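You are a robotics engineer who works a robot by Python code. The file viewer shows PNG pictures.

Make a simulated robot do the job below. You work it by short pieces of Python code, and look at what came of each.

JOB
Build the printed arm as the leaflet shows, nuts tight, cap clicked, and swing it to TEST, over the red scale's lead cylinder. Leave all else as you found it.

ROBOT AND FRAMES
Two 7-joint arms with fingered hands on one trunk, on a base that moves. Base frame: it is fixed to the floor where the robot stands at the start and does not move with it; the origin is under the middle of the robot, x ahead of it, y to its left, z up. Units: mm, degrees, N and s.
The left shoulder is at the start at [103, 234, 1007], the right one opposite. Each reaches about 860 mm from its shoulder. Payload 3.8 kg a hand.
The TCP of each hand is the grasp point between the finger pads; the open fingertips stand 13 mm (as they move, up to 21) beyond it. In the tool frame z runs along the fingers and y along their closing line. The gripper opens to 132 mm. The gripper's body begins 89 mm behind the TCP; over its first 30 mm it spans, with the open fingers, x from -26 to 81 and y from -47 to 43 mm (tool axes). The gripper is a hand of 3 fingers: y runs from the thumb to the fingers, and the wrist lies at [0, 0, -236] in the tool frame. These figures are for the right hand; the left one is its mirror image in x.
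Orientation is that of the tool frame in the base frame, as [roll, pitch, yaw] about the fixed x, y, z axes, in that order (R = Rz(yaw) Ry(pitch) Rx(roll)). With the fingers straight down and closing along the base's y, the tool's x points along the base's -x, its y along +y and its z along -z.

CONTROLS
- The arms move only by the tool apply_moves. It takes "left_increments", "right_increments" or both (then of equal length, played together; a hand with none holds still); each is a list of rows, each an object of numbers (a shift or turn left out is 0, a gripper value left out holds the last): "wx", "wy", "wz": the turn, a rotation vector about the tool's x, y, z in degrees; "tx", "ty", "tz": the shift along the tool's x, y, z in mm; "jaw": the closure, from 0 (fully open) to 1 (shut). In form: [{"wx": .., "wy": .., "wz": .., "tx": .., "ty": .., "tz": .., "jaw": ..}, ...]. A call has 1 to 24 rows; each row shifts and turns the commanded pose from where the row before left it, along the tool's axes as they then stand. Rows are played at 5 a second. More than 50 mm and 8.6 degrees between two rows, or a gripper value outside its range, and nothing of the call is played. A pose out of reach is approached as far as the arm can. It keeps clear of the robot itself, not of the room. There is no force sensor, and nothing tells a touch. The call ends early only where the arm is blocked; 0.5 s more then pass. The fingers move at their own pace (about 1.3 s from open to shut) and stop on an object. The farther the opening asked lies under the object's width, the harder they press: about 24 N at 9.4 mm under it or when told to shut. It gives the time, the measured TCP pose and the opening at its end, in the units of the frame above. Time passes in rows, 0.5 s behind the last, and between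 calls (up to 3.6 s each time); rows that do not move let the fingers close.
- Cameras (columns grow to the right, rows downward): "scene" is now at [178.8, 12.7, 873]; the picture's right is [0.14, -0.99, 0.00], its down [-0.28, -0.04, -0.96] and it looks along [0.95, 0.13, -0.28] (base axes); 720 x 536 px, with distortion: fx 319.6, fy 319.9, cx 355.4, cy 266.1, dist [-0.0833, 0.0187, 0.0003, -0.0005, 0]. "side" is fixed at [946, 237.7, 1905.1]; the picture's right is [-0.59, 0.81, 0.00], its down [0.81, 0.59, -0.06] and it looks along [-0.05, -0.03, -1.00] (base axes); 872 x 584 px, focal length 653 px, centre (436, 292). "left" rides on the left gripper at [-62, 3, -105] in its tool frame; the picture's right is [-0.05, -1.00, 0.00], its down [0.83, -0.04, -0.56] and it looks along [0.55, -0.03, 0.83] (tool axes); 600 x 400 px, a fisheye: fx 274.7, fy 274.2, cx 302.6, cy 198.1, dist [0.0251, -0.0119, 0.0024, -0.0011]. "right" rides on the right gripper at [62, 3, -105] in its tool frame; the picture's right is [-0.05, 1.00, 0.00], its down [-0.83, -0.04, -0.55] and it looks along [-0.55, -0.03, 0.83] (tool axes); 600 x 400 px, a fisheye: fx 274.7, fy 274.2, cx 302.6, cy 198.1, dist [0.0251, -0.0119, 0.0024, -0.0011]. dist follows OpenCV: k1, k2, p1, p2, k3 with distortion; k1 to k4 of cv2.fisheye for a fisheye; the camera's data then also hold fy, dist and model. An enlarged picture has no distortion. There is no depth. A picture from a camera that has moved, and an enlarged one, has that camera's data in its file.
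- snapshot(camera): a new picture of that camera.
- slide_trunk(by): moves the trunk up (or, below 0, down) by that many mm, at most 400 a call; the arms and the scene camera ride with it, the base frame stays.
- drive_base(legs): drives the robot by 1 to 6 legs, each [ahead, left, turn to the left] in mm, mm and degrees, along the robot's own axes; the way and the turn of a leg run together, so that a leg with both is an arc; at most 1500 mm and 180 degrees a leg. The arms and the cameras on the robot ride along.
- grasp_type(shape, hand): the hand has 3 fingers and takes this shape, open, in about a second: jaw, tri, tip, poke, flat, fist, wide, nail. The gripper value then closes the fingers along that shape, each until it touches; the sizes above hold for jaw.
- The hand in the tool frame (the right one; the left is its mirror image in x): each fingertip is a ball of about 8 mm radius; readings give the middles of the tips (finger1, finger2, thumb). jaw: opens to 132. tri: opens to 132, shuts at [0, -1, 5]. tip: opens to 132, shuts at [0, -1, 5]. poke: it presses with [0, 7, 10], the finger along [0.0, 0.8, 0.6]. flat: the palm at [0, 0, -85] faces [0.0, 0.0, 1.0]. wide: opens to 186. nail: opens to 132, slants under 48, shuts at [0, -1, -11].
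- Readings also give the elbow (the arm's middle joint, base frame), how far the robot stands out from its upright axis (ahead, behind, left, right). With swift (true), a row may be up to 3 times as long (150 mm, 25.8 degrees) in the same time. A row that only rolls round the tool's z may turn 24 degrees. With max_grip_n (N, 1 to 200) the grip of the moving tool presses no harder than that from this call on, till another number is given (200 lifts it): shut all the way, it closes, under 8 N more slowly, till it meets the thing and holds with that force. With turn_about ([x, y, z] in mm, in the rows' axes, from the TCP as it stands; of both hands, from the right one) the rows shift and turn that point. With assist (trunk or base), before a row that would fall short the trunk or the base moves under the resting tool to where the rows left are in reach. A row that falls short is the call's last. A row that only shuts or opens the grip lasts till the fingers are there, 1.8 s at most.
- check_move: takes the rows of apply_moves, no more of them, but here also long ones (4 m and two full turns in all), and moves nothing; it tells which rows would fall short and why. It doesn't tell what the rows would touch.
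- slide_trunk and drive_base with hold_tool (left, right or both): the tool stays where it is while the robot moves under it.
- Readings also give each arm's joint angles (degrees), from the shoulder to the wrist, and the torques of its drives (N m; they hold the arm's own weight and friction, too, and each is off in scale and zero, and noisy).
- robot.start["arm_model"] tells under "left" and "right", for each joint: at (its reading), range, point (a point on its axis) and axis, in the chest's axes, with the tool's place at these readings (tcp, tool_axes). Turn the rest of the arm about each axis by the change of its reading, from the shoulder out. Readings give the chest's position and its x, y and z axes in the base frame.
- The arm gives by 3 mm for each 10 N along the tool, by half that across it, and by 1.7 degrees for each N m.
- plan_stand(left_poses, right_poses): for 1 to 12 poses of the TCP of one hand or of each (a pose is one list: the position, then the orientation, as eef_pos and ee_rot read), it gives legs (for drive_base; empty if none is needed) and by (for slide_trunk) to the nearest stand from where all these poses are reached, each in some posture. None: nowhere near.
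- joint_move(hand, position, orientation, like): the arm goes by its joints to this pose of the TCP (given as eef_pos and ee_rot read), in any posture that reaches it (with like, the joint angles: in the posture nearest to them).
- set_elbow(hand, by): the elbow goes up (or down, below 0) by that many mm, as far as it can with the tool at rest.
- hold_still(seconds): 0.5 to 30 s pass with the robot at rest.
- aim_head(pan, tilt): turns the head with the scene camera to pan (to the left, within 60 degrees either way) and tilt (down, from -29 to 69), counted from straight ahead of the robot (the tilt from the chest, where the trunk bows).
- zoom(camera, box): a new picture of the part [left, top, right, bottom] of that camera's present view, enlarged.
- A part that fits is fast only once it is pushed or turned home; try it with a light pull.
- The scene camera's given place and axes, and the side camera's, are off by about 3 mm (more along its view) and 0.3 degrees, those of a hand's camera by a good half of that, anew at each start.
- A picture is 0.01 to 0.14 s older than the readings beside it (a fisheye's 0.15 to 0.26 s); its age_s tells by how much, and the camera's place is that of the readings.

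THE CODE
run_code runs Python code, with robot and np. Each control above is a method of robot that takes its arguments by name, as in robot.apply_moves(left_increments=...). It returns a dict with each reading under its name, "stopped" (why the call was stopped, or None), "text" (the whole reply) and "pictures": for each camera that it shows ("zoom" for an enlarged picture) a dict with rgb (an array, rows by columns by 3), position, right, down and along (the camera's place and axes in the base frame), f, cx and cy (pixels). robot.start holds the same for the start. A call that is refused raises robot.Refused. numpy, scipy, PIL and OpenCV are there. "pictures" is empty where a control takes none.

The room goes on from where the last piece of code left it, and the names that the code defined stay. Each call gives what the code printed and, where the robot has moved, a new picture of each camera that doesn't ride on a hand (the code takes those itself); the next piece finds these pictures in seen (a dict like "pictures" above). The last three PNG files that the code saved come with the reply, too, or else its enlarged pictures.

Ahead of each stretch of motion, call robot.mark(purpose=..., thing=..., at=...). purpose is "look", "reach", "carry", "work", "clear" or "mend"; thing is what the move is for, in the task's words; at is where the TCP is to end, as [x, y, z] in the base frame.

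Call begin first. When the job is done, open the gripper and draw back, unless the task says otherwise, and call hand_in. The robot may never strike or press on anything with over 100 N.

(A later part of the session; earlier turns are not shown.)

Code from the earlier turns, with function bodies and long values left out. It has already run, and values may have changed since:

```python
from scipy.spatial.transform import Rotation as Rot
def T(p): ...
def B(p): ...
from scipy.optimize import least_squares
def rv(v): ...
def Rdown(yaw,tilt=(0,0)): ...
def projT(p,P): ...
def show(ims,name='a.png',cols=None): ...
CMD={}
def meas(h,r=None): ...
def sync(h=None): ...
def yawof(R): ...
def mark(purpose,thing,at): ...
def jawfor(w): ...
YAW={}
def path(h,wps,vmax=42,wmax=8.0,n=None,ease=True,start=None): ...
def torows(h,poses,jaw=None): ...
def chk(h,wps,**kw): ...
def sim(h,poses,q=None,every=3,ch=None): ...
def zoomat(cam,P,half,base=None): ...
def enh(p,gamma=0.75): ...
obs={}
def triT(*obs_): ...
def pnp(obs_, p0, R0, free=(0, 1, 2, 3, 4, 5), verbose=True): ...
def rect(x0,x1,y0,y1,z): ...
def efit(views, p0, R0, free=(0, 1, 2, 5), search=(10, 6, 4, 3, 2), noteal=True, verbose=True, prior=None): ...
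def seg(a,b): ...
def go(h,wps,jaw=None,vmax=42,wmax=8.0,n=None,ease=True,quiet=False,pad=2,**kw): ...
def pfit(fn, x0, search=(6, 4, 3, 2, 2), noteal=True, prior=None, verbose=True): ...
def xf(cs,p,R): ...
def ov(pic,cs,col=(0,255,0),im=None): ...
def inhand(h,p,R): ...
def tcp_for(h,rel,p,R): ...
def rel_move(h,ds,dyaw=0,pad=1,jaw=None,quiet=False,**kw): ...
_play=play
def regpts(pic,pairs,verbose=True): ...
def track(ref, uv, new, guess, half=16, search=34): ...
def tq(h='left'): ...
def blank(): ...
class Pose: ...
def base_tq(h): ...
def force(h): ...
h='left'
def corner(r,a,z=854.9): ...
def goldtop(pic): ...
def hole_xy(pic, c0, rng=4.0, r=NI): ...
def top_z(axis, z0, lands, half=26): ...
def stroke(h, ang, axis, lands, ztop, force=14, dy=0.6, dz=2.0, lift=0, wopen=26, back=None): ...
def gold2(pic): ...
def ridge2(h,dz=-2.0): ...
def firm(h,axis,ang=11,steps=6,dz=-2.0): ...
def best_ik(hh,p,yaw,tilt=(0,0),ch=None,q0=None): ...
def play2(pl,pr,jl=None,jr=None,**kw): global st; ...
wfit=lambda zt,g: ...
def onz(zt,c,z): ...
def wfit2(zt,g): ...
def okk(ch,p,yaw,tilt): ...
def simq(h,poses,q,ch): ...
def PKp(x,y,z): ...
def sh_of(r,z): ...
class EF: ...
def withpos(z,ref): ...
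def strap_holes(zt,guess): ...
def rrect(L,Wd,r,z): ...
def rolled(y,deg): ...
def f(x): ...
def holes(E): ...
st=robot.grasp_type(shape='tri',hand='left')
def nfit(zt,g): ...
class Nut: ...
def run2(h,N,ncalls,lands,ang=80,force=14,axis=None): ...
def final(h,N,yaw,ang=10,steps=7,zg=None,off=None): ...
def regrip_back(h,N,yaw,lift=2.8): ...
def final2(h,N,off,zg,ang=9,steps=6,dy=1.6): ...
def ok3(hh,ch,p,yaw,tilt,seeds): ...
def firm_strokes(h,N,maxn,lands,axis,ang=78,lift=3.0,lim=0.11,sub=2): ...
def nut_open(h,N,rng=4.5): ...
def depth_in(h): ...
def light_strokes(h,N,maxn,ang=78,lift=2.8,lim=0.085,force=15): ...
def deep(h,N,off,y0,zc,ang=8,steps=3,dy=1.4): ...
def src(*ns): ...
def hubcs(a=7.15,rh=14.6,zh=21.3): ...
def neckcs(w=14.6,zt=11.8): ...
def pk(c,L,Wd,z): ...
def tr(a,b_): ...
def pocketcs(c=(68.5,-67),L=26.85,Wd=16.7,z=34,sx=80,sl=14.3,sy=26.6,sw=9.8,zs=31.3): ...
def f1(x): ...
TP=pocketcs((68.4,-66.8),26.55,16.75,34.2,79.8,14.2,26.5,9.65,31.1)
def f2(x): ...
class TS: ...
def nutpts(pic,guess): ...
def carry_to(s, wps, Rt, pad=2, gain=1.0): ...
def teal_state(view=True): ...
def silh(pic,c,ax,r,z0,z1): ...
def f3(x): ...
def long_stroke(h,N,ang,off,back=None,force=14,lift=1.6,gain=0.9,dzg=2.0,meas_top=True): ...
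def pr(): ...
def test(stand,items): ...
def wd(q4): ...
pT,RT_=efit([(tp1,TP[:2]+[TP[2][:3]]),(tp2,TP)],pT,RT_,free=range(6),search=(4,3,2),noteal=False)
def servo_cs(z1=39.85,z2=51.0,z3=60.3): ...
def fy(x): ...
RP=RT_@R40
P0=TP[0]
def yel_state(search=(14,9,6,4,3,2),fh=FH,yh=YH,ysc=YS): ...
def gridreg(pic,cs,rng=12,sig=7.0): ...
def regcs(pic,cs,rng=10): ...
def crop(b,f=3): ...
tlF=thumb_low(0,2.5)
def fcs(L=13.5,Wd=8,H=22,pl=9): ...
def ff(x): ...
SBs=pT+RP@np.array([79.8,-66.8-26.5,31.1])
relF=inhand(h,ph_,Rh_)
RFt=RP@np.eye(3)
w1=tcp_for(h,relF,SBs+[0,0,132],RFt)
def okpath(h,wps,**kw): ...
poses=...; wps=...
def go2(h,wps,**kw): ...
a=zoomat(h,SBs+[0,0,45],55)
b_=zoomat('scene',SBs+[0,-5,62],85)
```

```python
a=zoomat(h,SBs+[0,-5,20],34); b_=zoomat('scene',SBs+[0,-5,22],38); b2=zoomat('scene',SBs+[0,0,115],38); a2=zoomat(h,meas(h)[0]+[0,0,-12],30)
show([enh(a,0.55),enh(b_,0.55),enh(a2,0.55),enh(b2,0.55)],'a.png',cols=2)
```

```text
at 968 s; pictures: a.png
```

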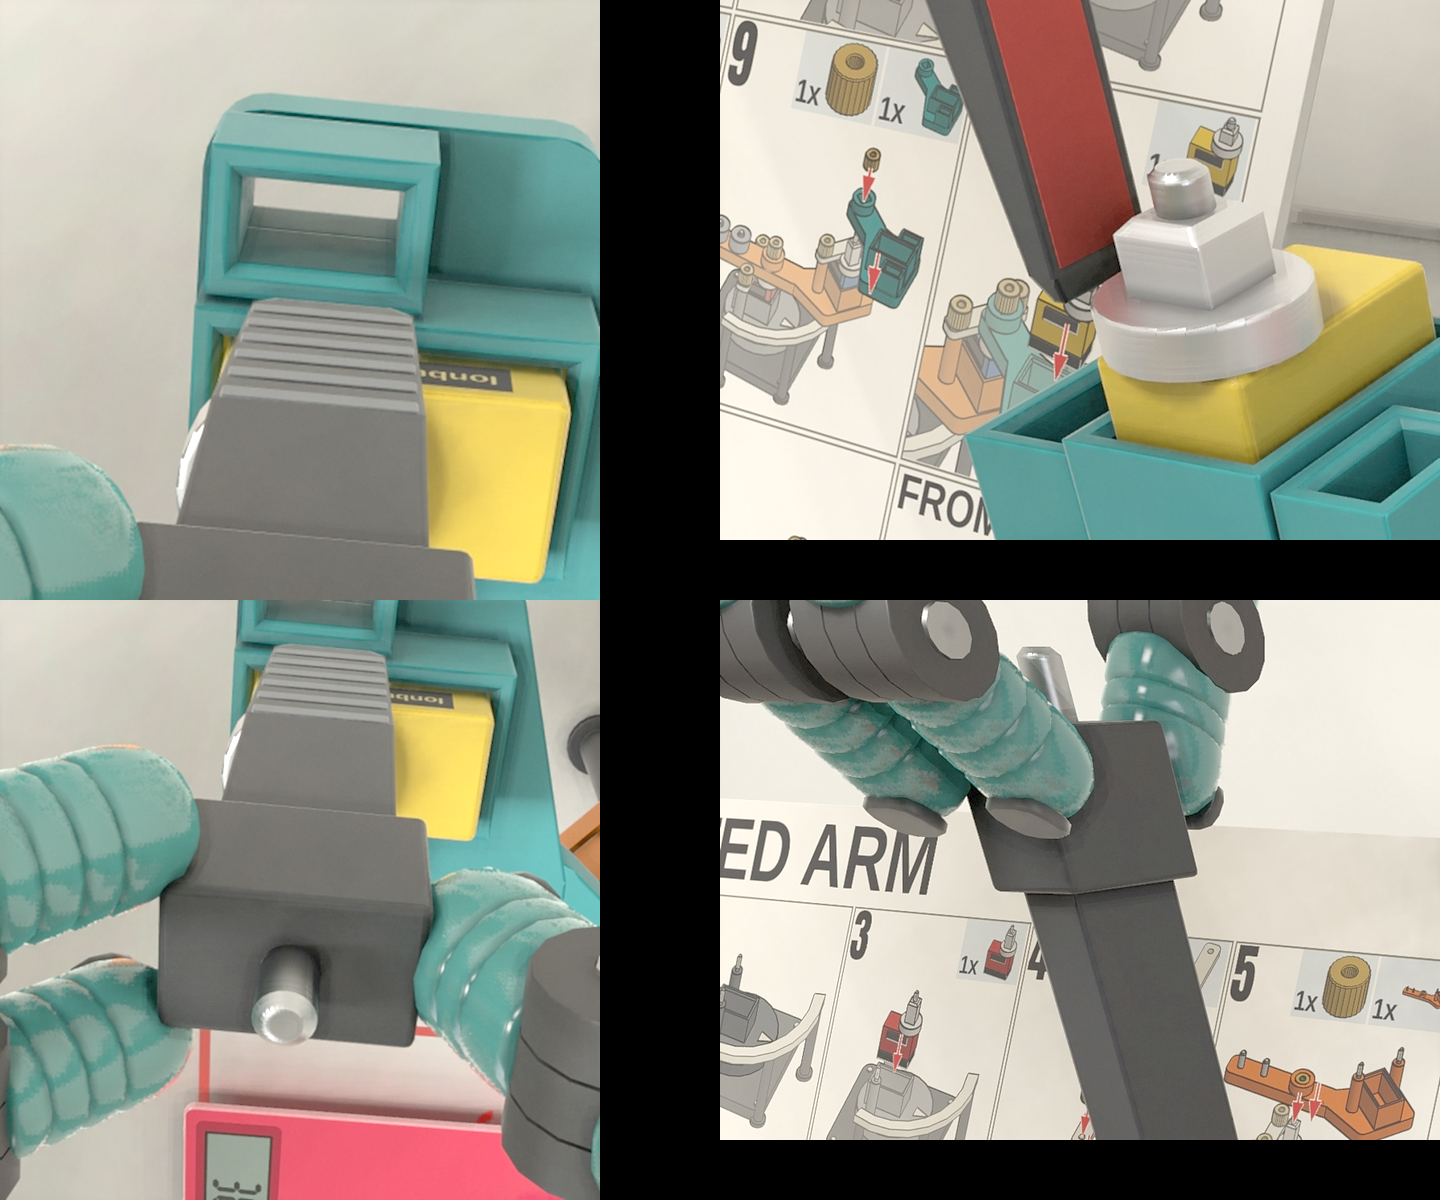

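```python
FHB=[TP[2],P0[[0,1]][:,:]*1.0]
FHB=[TP[2][[0,1]],TP[2][[1,2]],TP[2][[3,0]],seg(P0[0],P0[0]*0.55+P0[1]*0.45),seg(P0[0],P0[0]*0.6+P0[3]*0.4)]
FSB=[P0[[1,2]],seg(P0[2],P0[2]*0.4+P0[3]*0.6),TP[2][[0,1]],TP[2][[1,2]]]
ar,sa=regcs(a,xf(FHB,pT,RT_),16); br,sb_=regcs(b_,xf(FSB,pT,RT_),16); print(sa,sb_)
da=T(ar['position'])-T(a['position']); db=T(br['position'])-T(b_['position']); print(da,db)
def moved(pic,d): q=dict(pic); q['position']=B(T(pic['position'])+d); return q
a2r=moved(a2,da); b2r=moved(b2,db)
print('tip corner',triT((ar,(253,303)),(br,(308,268))),'head corner',triT((a2r,(190,199)),(b2r,(275,290))))
def fing_cs(a_=9.7,b=5.3,Ls=112,L=12.5,Wd=7.75,H=22):
    hand_hi=[rect(-L,L,-Wd,Wd,0),seg((-L,-Wd,-H),(L,-Wd,-H)),seg((-L,-Wd,-H),(-L,-Wd,0))]
    hand_lo=[seg((a_,-b,-45),(a_,-b,-Ls)),seg((-a_,-b,-45),(-a_,-b,-Ls))]
    sc_hi=[seg((L,-Wd,-H),(L,Wd,-H)),seg((L,Wd,-H),(-L,Wd,-H)),seg((-L,Wd,-H),(-L,Wd,0)),seg((a_,-b,-24),(a_,-b,-52)),seg((-a_,b,-25),(-a_,b,-52))]
    sc_lo=[seg((a_,-b,-Ls+38),(a_,-b,-Ls)),seg((-a_,b,-Ls+38),(-a_,b,-Ls+4))]
    return hand_hi,hand_lo,sc_hi,sc_lo
pm,Rm_=meas(h)
ob=[(ar,(9.7,-5.3,-112),(253,303)),(ar,(-9.7,-5.3,-112),(412,316)),(br,(9.7,-5.3,-112),(308,268)),(a2r,(12.5,-7.75,-22),(190,199)),(a2r,(-12.5,-7.75,-22),(427,219)),(a2r,(-12.5,7.75,0),(414,447)),(a2r,(12.5,7.75,0),(160,426)),(b2r,(12.5,-7.75,-22),(275,290)),(b2r,(-12.5,7.75,-22),(477,276)),(b2r,(-12.5,7.75,0),(440,121))]
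p,R=pnp(ob,pm,RFt)
def fF(x):
    c=fing_cs(x[6],x[7]); Rr=rv(x[3:6])@R
    return [(a2r,xf(c[0]+c[1],x[:3],Rr)),(ar,xf(c[1],x[:3],Rr)),(b2r,xf(c[2],x[:3],Rr)),(br,xf(c[3],x[:3],Rr))]
x=pfit(fF,[*p,0,0,0,9.7,5.3],search=(8,5,3,2)); pf_,Rf_=x[:3],rv(x[3:6])@R
print('rot vs target',np.degrees(Rot.from_matrix(Rf_@RFt.T).as_rotvec()).round(2),'tip',(pf_+Rf_@[0,0,-115]-SBs).round(2),'head',(pf_-SBs).round(2))
V=fF(x); show([ov(V[1][0],V[1][1]+xf(FHB,pT,RT_)),ov(V[3][0],V[3][1]+xf(FSB,pT,RT_)),ov(*V[0]),ov(*V[2])],'a.png',cols=2)
```

```text
[10.76  3.23] [ 9.74 -6.03]
[-1.4   0.26 -0.16] [-0.84  1.22 -0.77]
tip corner (array([139.27,  93.19, 944.75]), array([0.86, 0.86])) head corner (array([ 135.76,  102.73, 1033.38]), array([0.89, 0.89]))
pnp [ 148.9    96.2  1056.16] rot [  0.06   6.94 179.16] res [ -6.   -5.   -0.8  -3.8   8.3   2.8   0.3  -1.5  -5.6  -1.5  -3.4  -4.9  -1.7  -5.9  11.5  -3.7  10.5 -10.6   4.1  -9.6]
pfit [ 148.67   95.12 1055.41    2.2    -0.45    0.18    9.73    6.31] n 395 med 0.46
rot vs target [-2.13 -0.82  0.34] tip [ 2.77 -4.16 20.45] head [  1.98   0.34 135.36]
at 968 s; pictures: a.png
```

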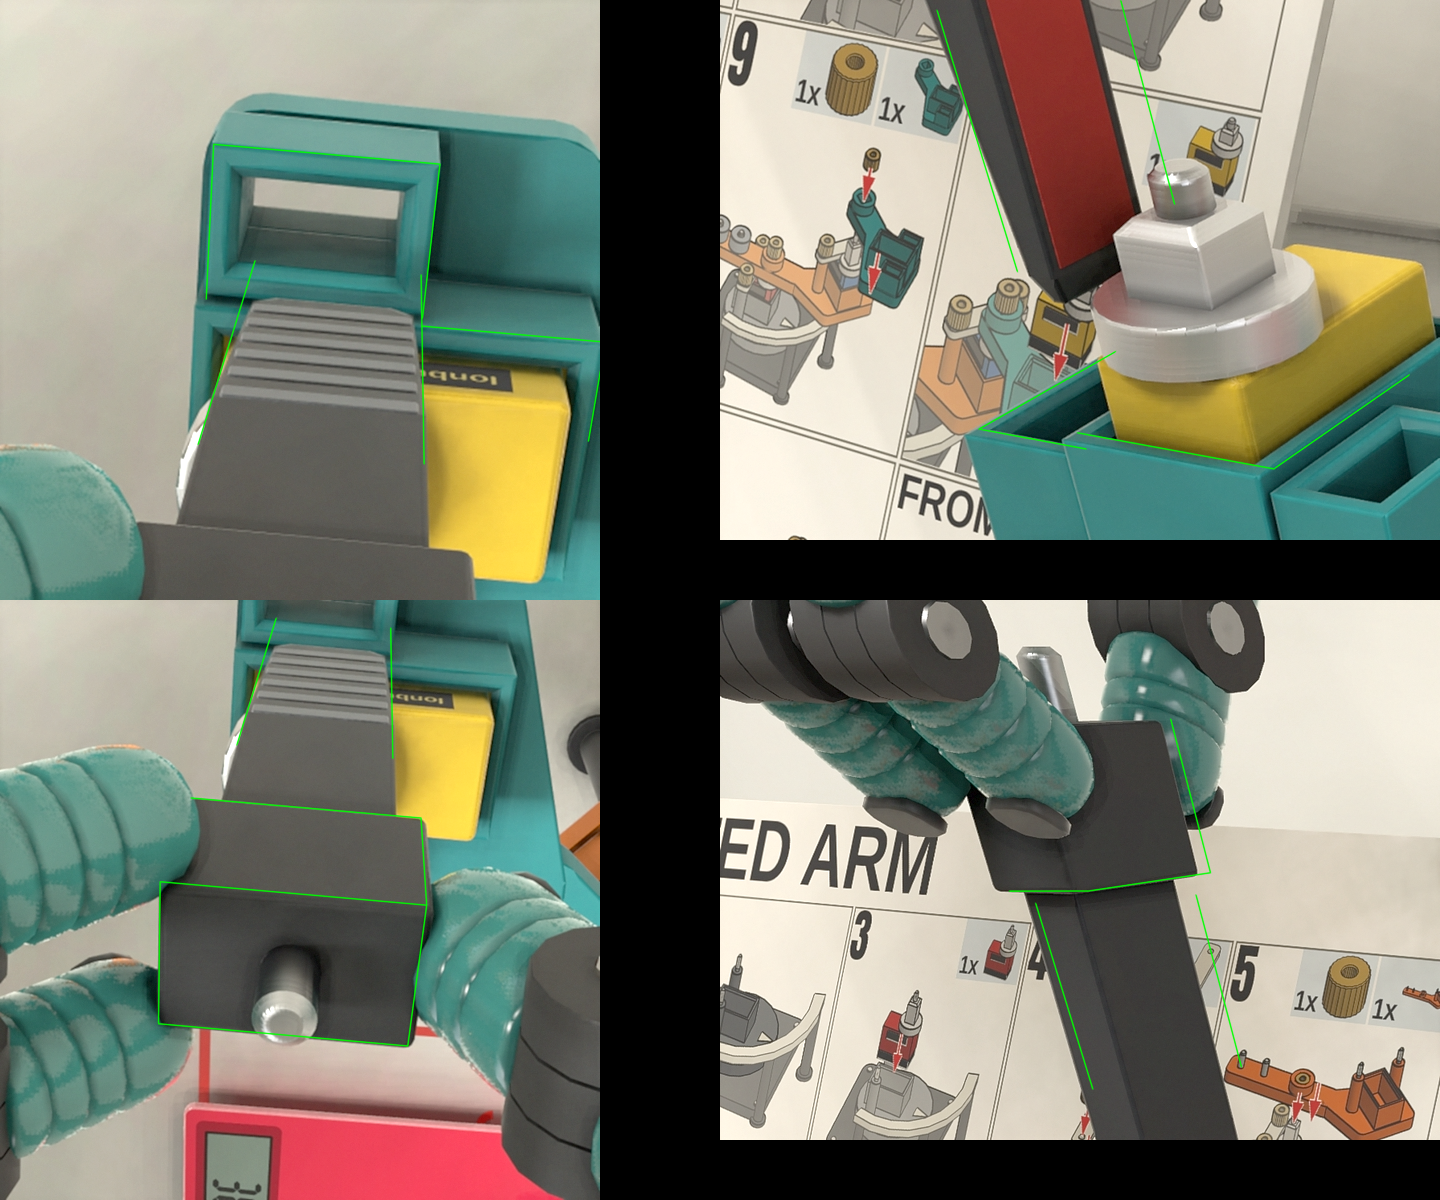

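```python
W3=lambda m: pT+RT_@np.array(m,float)
LS=[(W3(TP[2][1]),np.array([248,437.])),(W3(P0[1]),np.array([343,438.])),(W3(P0[2]),np.array([540,476.]))]
br=regpts(b_,LS); LH=[(W3(TP[2][1]),np.array([213,143.])),(W3(TP[2][0]),np.array([440,165.]))]; ar=regpts(a,LH)
da=T(ar['position'])-T(a['position']); db=T(br['position'])-T(b_['position']); print(da,db)
a2r=moved(a2,da); b2r=moved(b2,db)
print('tip corner',triT((ar,(253,303)),(br,(308,268))),'head corner',triT((a2r,(190,199)),(b2r,(275,290))))
ob=[(ar,(9.7,-5.3,-112),(253,303)),(ar,(-9.7,-5.3,-112),(412,316)),(br,(9.7,-5.3,-112),(308,268)),(a2r,(12.5,-7.75,-22),(190,199)),(a2r,(-12.5,-7.75,-22),(427,219)),(a2r,(-12.5,7.75,0),(414,447)),(a2r,(12.5,7.75,0),(160,426)),(b2r,(12.5,-7.75,-22),(275,290)),(b2r,(-12.5,7.75,-22),(477,276)),(b2r,(-12.5,7.75,0),(440,121))]
pts=[(br,lambda x:(x[6],-x[7],-x[8]),(308,268)),(br,lambda x:(x[6],x[7],-x[8]),(335,277)),(ar,lambda x:(x[6],-x[7],-x[8]),(253,303)),(ar,lambda x:(-x[6],-x[7],-x[8]),(412,316)),
     (b2r,lambda x:(x[9],-x[10],-22.5),(305,293)),(b2r,lambda x:(-x[9],x[10],-22.5),(452,281)),(b2r,lambda x:(x[9],x[10],-22.5),(356,295))]
def res(x):
    Rr=rv(x[3:6])@RFt; r=[projT(pc,x[:3]+Rr@np.array(m,float))[0]-u for pc,m,u in ob[3:]]+[projT(pc,x[:3]+Rr@np.array(m(x),float))[0]-u for pc,m,u in pts]; return np.concatenate(r)
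s=least_squares(res,[*pf_,0,0,0,9.7,5.3,112,9.7,5.3]); x=s.x; print(x.round(2),s.fun.round(1))
```

```text
reg [ 0.37 -0.16] [-1.7 -1.4  1.2  1.5  0.5 -0.2]
reg [-1.4  -0.45] [ 0.3  1.1 -0.3 -1.1]
[-1.43  0.29 -0.17] [ 0.19 -0.33  0.14]
tip corner (array([139.99,  92.71, 945.28]), array([0.11, 0.11])) head corner (array([ 136.52,  102.34, 1034.04]), array([0.09, 0.09]))
[ 149.11   95.45 1056.06   -2.58   -0.47    0.37    9.32    2.38  111.18    9.83    4.91] [ 2.6  0.1 -3.2 -0.4 -1.6 -0.1  1.5 -0.6  1.3  2.4  1.5 -1.9 -2.  -0.6 -0.5  3.2 -0.5 -3.   0.1 -0.4 -0.5 -0.1  1.1  0.8  1.1 -1.6 -0.1 -1.8]
at 968 s; pictures: none, as the robot has not moved
```

```python
def fing_cs(a_=9.8,b=4.9,Ls=111,L=12.5,Wd=7.75,H=22,b2=None,a2=None):
    b2=b if b2 is None else b2; a2=a_ if a2 is None else a2
    def E(sx,sy,z0,z1):
        f=lambda z:(z-22)/(Ls-22); return seg((sx*(a_+(a2-a_)*f(z0)),sy*(b+(b2-b)*f(z0)),-z0),(sx*(a_+(a2-a_)*f(z1)),sy*(b+(b2-b)*f(z1)),-z1))
    hand_hi=[rect(-L,L,-Wd,Wd,0),seg((-L,-Wd,-H),(L,-Wd,-H))]
    hand_lo=[E(1,-1,42,Ls),E(-1,-1,42,Ls),seg((a2-2,-b2,-Ls),(-a2+2,-b2,-Ls))]
    sc_hi=[seg((L,-Wd,-H),(L,Wd,-H)),seg((L,Wd,-H),(-L,Wd,-H)),seg((-L,Wd,-H),(-L,Wd,0)),E(1,-1,24,50),E(-1,1,25,50)]
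    sc_lo=[E(1,-1,Ls-38,Ls),E(-1,1,Ls-38,Ls-6)]
    return hand_hi,hand_lo,sc_hi,sc_lo
def fF(x):
    c=fing_cs(x[6],x[7],x[8],b2=x[9],a2=x[10]); Rr=rv(x[3:6])@RFt
    return [(a2r,xf(c[0]+c[1],x[:3],Rr)),(ar,xf(c[1],x[:3],Rr)),(b2r,xf(c[2],x[:3],Rr)),(br,xf(c[3],x[:3],Rr))]
x=pfit(fF,[149.1,95.45,1056.06,-3.3,-0.47,0.37,9.8,4.9,111.2,4.0,9.5],search=(7,5,3,2)); pf_,Rf_=x[:3],rv(x[3:6])@RFt; xFi=x.copy()
print('tip',(pf_+Rf_@[0,0,-114]-SBs).round(2),'head',(pf_-SBs).round(2))
V=fF(x); show([ov(V[1][0],V[1][1]+xf(FHB,pT,RT_)),ov(V[3][0],V[3][1]+xf(FSB,pT,RT_)),ov(*V[0]),ov(*V[2])],'a.png',cols=2)
```

```text
pfit [ 148.71   95.33 1055.79   -2.15   -0.79    0.25   10.66    4.53  106.5     2.67    9.73] n 659 med 0.39
tip [ 2.73 -3.93 21.83] head [  2.01   0.56 135.74]
at 968 s; pictures: a.png
```

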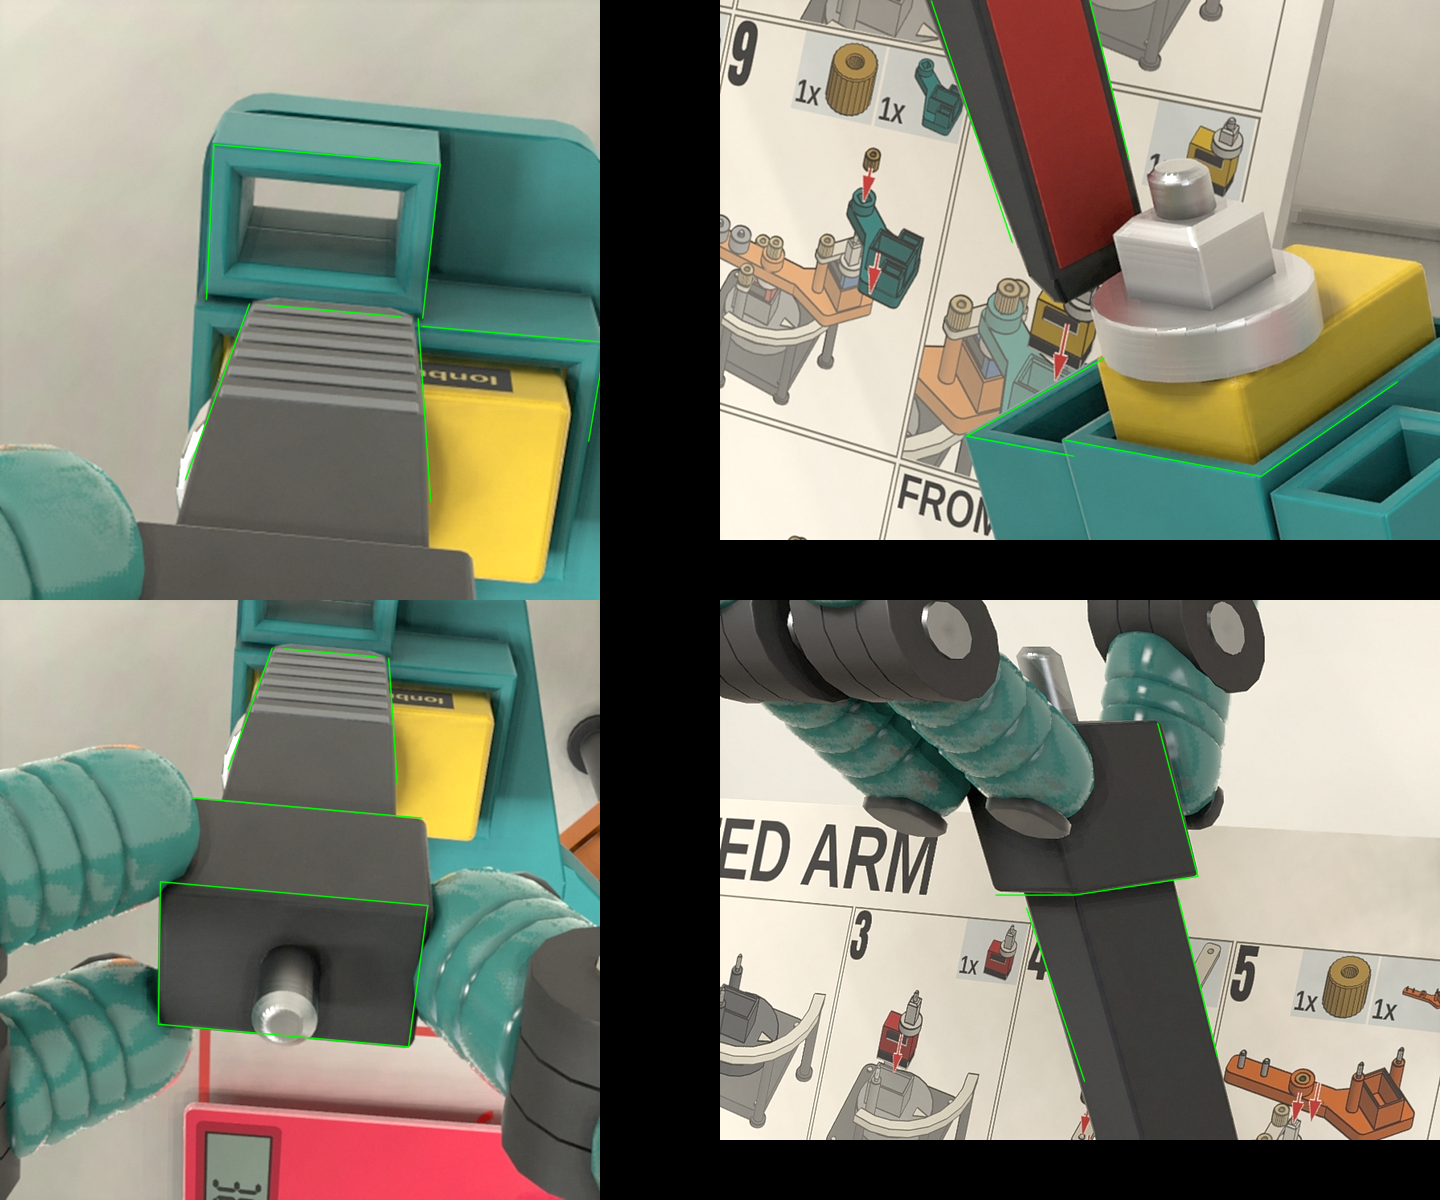

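```python
fs=TS(); fs.h=h; fs.p=np.array([148.8,95.35,1055.9]); fs.R=rv([-2.7,-0.5,0.3])@RFt; fs.rel=inhand(h,fs.p-da,fs.R)
tipm=fs.R.T@(np.array([139.99,92.71,945.28])-fs.p); print('tip corner in part',tipm.round(1))
tz=SBs+[0,0,114.5]
carry_to(fs,[fs.p+[-0.8,-0.3,-2],fs.p+[-1.8,-0.5,-6],tz+[0,0,9],tz+[0,0,4]],RFt,pad=3)
def fing_look(S_):
    a=zoomat(h,S_+[0,-4,10],34); b_=zoomat('scene',S_+[0,-5,18],38); return a,b_
a_n,b_n=fing_look(SBs)
def retrack(old,L,new,half=14):
    out=[]
    for P_,uv in L:
        u,c=track(old,uv,new,projT(new,P_)[0],half,30); print('   track',u.round(1),round(c,2))
        if c>0.7: out.append((P_,u))
    return out
LH2=retrack(a,LH,a_n); LS2=retrack(b_,LS,b_n); a_r=regpts(a_n,LH2); b_r=regpts(b_n,LS2)
pm,Rm_=meas(h); pe=pm+Rm_@fs.rel[0]+T(a_r['position'])-T(a_n['position']); Re=Rm_@fs.rel[1]
c=fing_cs(9.8,4.9,111,b2=2.8,a2=9.4); print('pred head',(pe-SBs).round(1),'tip',(pe+Re@[0,0,-114]-SBs).round(1))
show([ov(a_r,xf(c[1],pe,Re)+xf(FHB,pT,RT_)),ov(b_r,xf(c[3],pe,Re)+xf(FSB,pT,RT_))],'a.png')
```

```text
tip corner in part [   9.    -2.7 -110.6]
   track [203.7 168.6] 0.99
   track [440.7 190.8] 0.99
   track [240.6 411.6] 0.98
   track [336.1 412.9] 0.98
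   track [534.5 450.7] 0.99
reg [-1.36 -0.11] [ 1.1  1.2 -1.1 -1.2]
reg [ 0.4  -0.08] [-1.7 -1.3  1.2  1.3  0.4 -0. ]
pred head [ -0.2   1.6 119.4] tip [-0.9  0.9  5.4]
at 969 s; pictures: scene, side, a.png
```

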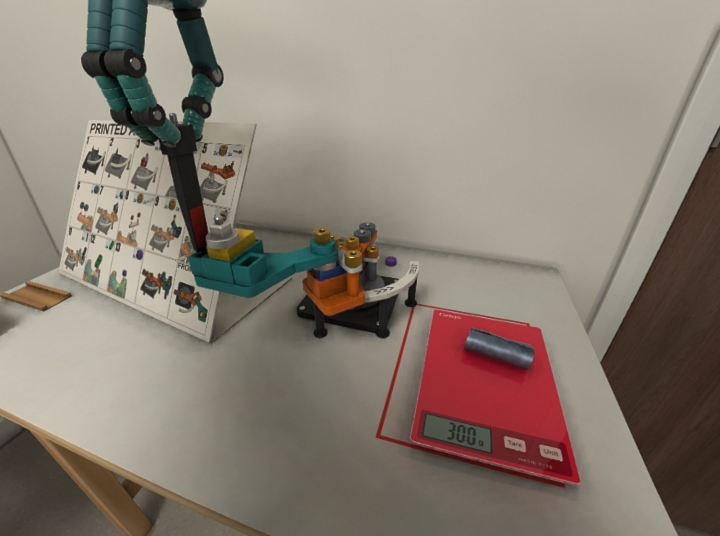

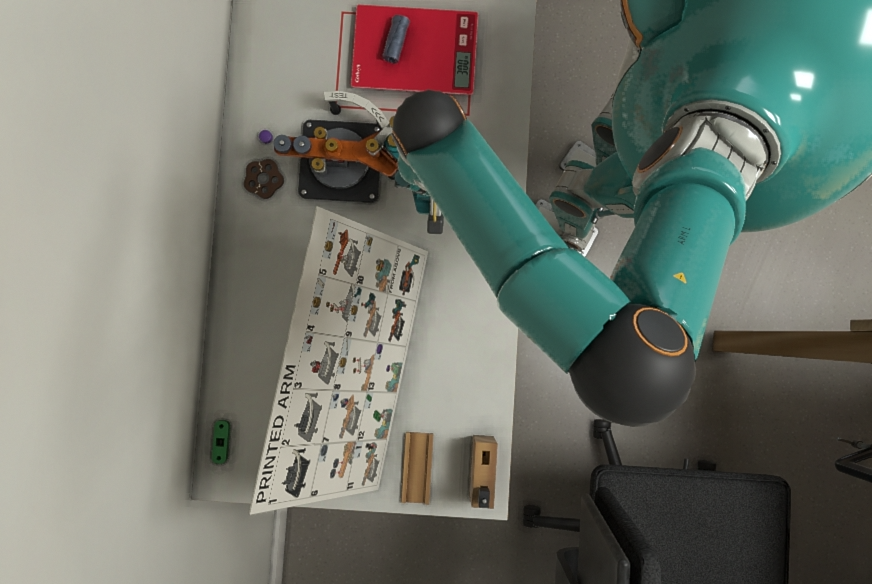

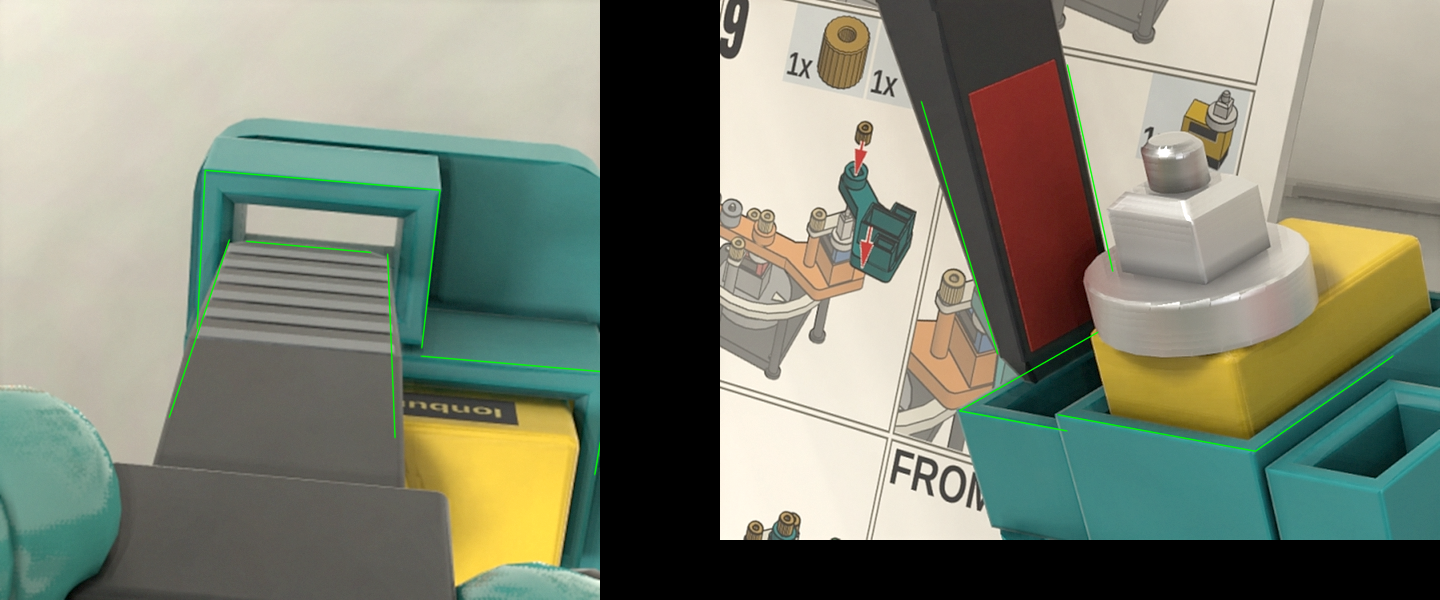

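```python
base_tq(h); a,b_=a_n,b_n; LH,LS=LH2,LS2
rel_move(h,[(0.7,-0.7,-2.5),(0,-0.3,-3.5),(0,0,-4),(0,0,-5),(0,0,-6),(0,0,-7),(0,0,-7)],pad=2,quiet=True); print(force(h).round(1)); tq(h)
def fing_state(S_,FH_,FS_):
    global a,b_,LH,LS
    a_n,b_n=fing_look(S_); LH2=retrack(a,LH,a_n); LS2=retrack(b_,LS,b_n)
    a_r=regpts(a_n,LH2,verbose=False) if LH2 else a_n; b_r=regpts(b_n,LS2,verbose=False) if LS2 else b_n
    a,b_,LH,LS=a_n,b_n,LH2,LS2
    da=T(a_r['position'])-T(a_n['position']); db=T(b_r['position'])-T(b_n['position'])
    pm,Rm_=meas(h); pe=pm+Rm_@fs.rel[0]+da; Re=Rm_@fs.rel[1]
    a2=moved(zoomat(h,pm+[0,0,-12],30),da); b2=moved(zoomat('scene',pm+[0,0,-25],38),db)
    c=fing_cs(10.3,4.7,111,b2=2.8,a2=9.6); hh=pe[2]-S_[2]
    sch=c[2] if hh>60 else c[2][:3]
    p,R=efit([(a2,c[0]),(b2,sch)],pe,Re,free=range(6),search=(8,5,3,2),prior=[0,0,0,2,2,2],verbose=False)
    print('HEAD',(p-S_).round(2),'rot',np.degrees(Rot.from_matrix(R@RFt.T).as_rotvec()).round(2),'pred',(pe-S_).round(1),'force',force(h).round(1)); fs.p,fs.R=p,R
    show([ov(a2,xf(c[0],p,R)+xf(FH_,pT,RT_)),ov(b2,xf(sch,p,R)+xf(FS_,pT,RT_)),enh(a_r),enh(b_r)],'a.png',cols=2)
fing_state(SBs,FHB,FSB)
```

```text
[-0.6 -0.2 -0.4]
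  torques [3.8, 7.04, 4.93, -3.0, 0.02, 0.11, 0.01] lag 0.1 err [1.7 0.8 3.8] [[-11.1, 17.5, 5.0], [13.0, 17.2, 4.9], [0.0, -19.5, 3.2]]
   track [205.7 163.5] 0.97
   track [441.5 186.2] 0.98
   track [240.3 411.8] 0.99
   track [335.8 413. ] 0.94
   track [534.  450.8] 0.99
HEAD [ 0.35 -0.38 83.9 ] rot [ 1.06 -1.03 -0.16] pred [-1.3 -0.4 84.7] force [-0.6 -0.2 -0.4]
at 971 s; pictures: scene, side, a.png
```

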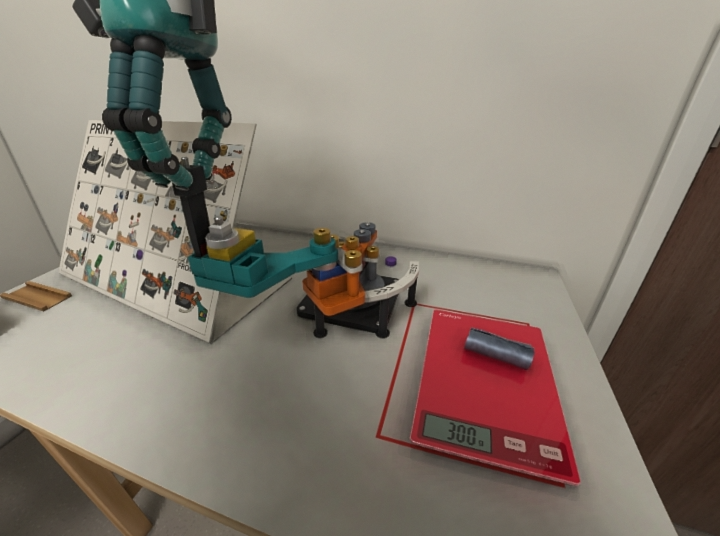

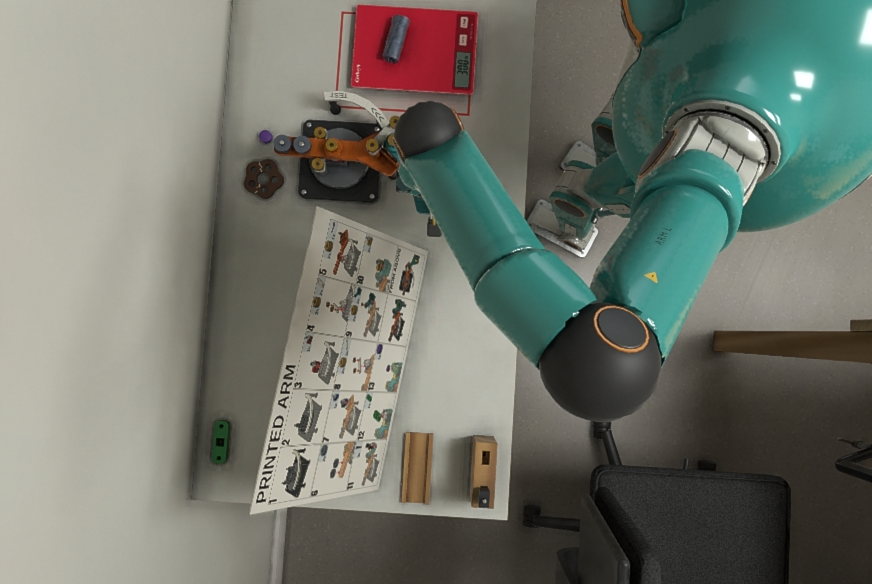

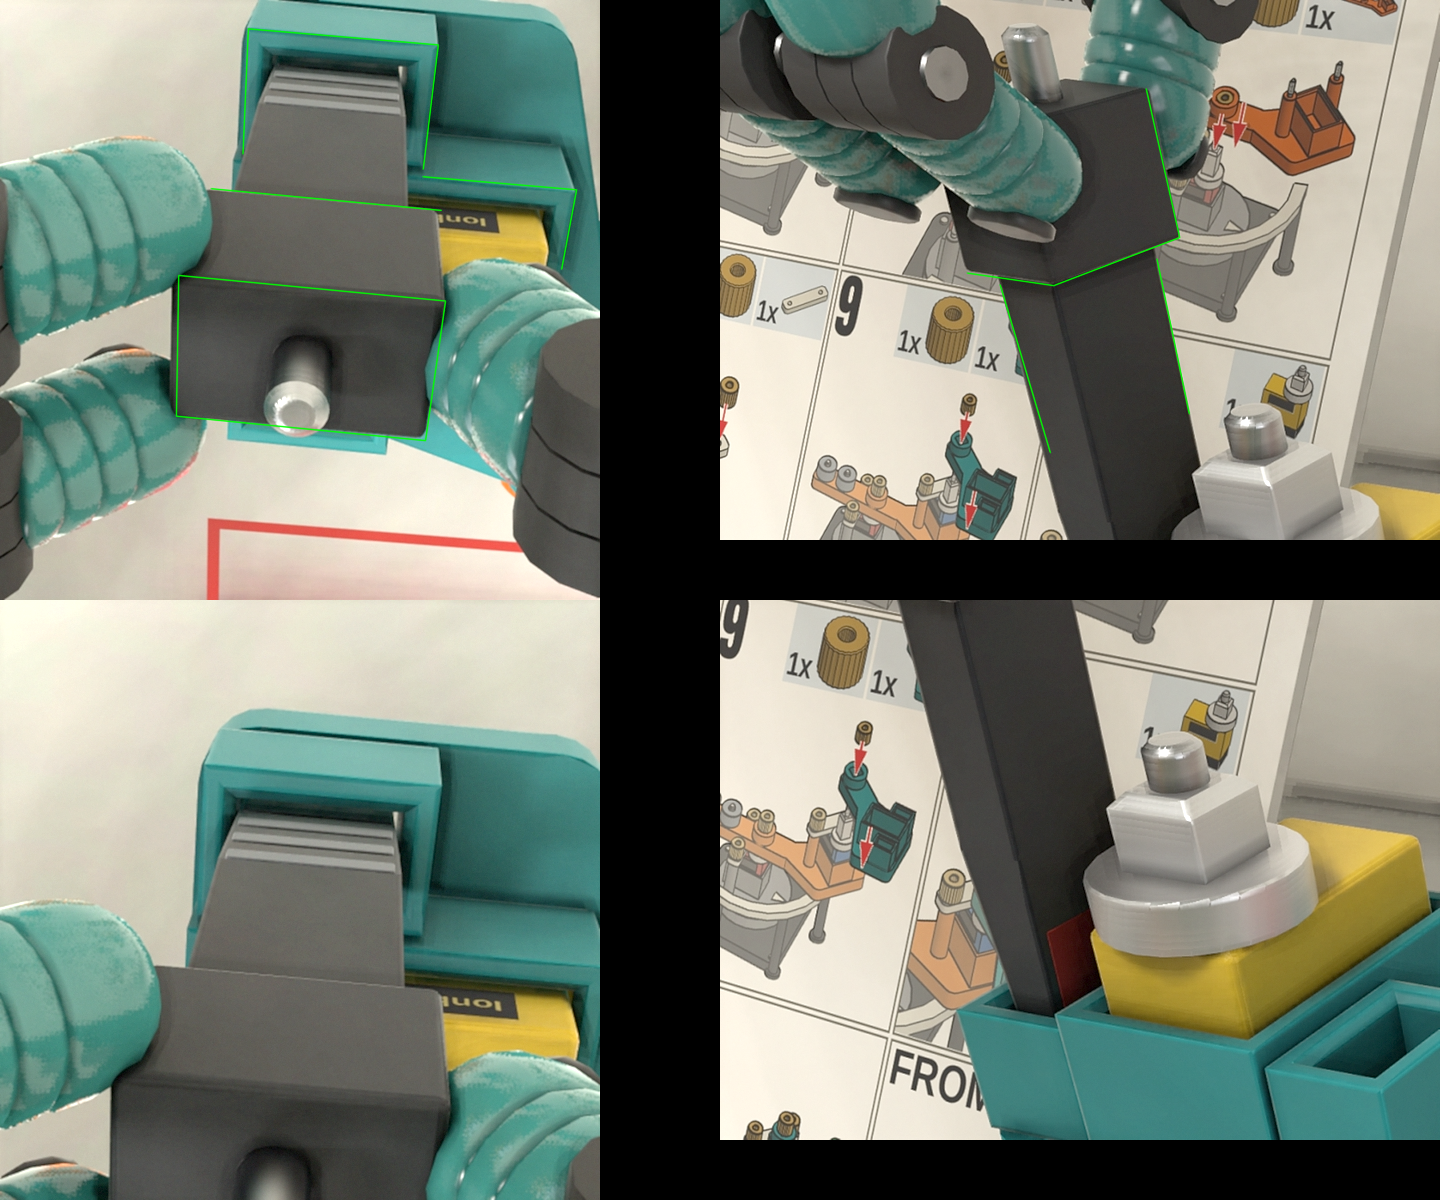

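```python
rel_move(h,[(0.3,0.3,-6),(0,0,-7),(0,0,-7),(0,0,-6),(0,0,-6),(0,0,-7),(0,0,-7),(0,0,-6)],pad=2,quiet=True); tq(h)
fing_state(SBs,FHB,FSB)
```

```text
torques [4.38, 5.9, 5.48, -1.87, 0.02, -0.02, -0.02] lag 0.2 err [ 1.2 -0.5  2.9] [[-11.1, 17.5, 5.0], [13.0, 17.2, 4.9], [0.0, -19.5, 3.2]]
   track [200.8 164.2] 0.94
   track [433.1 184.7] 0.97
   track [239.3 412.1] 0.93
   track [337.2 415.6] 0.91
   track [537.6 452.9] 0.98
HEAD [ 0.13 -0.5  31.21] rot [ 0.46 -0.47  0.39] pred [-0.5 -0.7 31.4] force [-1.8 -1.8 -0.2]
at 973 s; pictures: scene, side, a.png
```

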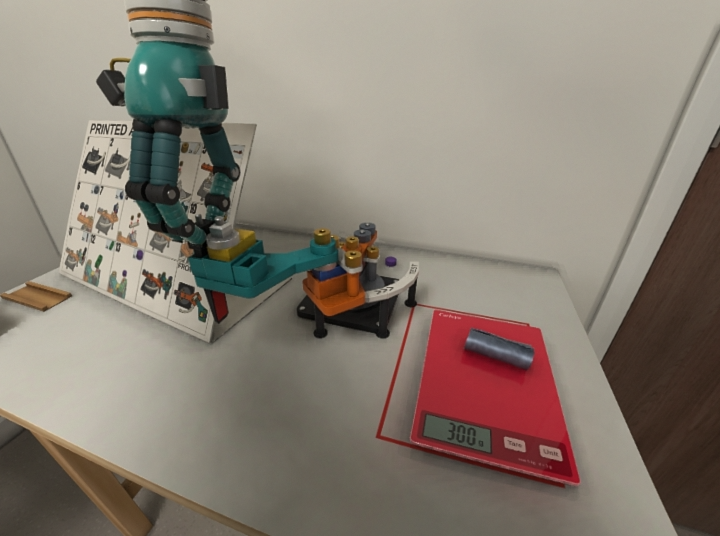

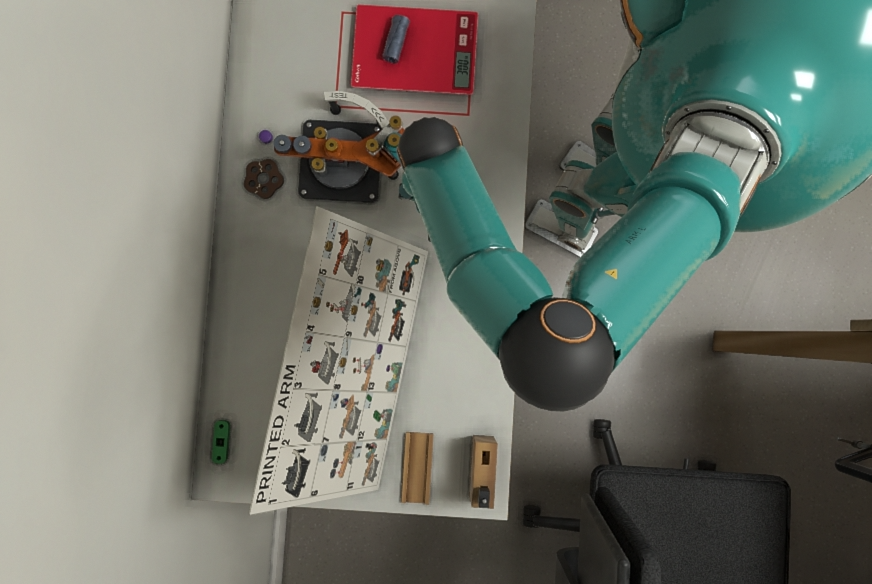

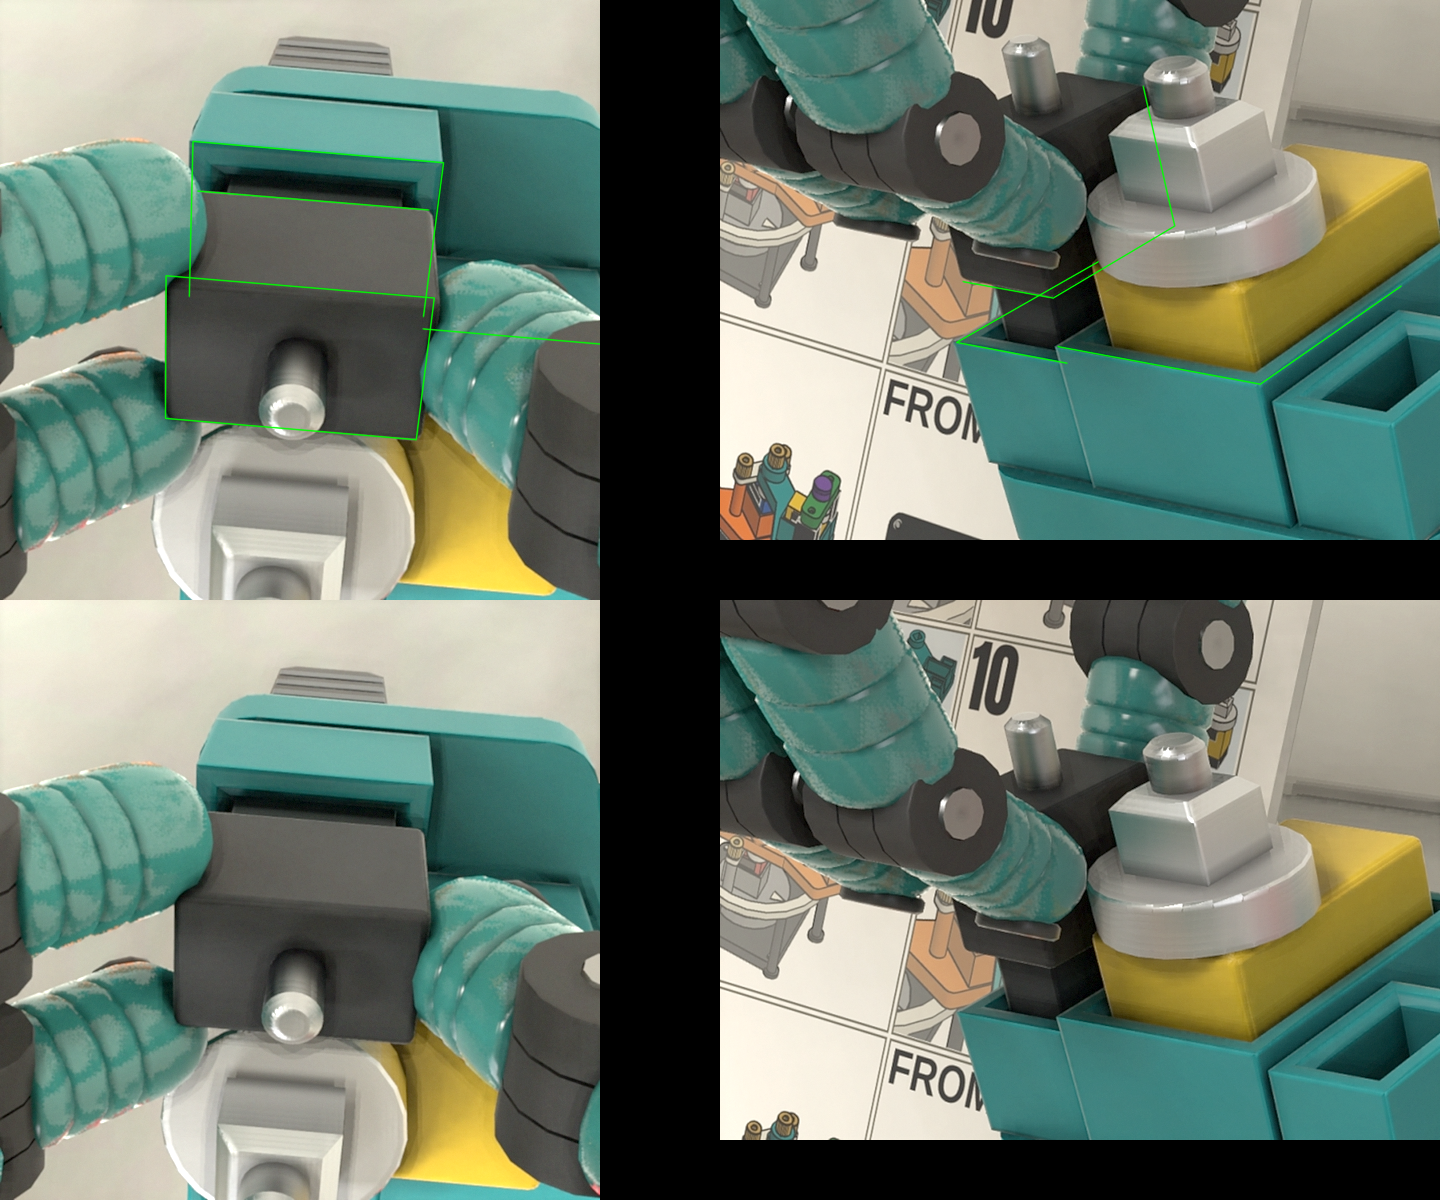

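```python
rel_move(h,[(0.2,0.5,-3.5),(0,0,-3.3),(0,0,-2.2)],pad=2,quiet=True); print(force(h).round(1)); tq(h)
mark('clear','first black finger',CMD[h][0]+[0,0,35])
rel_move(h,[(0,0,0),(0,0,1.5),(0,0,6),(0,2,12)],jaw=[jawfor(33),jawfor(36),None,None],pad=2,quiet=True,max_grip_n=200)
a_n=zoomat(h,SBs+[0,-8,22],36); b_n=zoomat('scene',SBs+[0,-5,18],38)
b_r=regpts(b_n,retrack(b_,LS,b_n))
c=fing_cs(); show([ov(a_n,xf(c[0][:1],SBs+[0,0,22],RFt)),ov(b_r,xf(c[0][:1]+c[2][:2],SBs+[0,0,22],RFt))],'a.png')
```

```text
[-1.9 -1.7 -0.9]
  torques [4.28, 5.61, 5.43, -1.62, -0.1, 0.01, 0.05] lag 0.2 err [ 1.2 -1.2  3.9] [[-12.3, 18.1, 4.9], [13.0, 17.2, 4.9], [0.0, -19.5, 3.2]]
   track [240.4 413. ] 0.95
   track [338.9 418.4] 0.92
   track [539. 455.] 0.99
reg [ 0.06 -0.52] [ 0.8  0.8  0.8 -0.4 -1.5 -0.4]
at 977 s; pictures: scene, side, a.png
```

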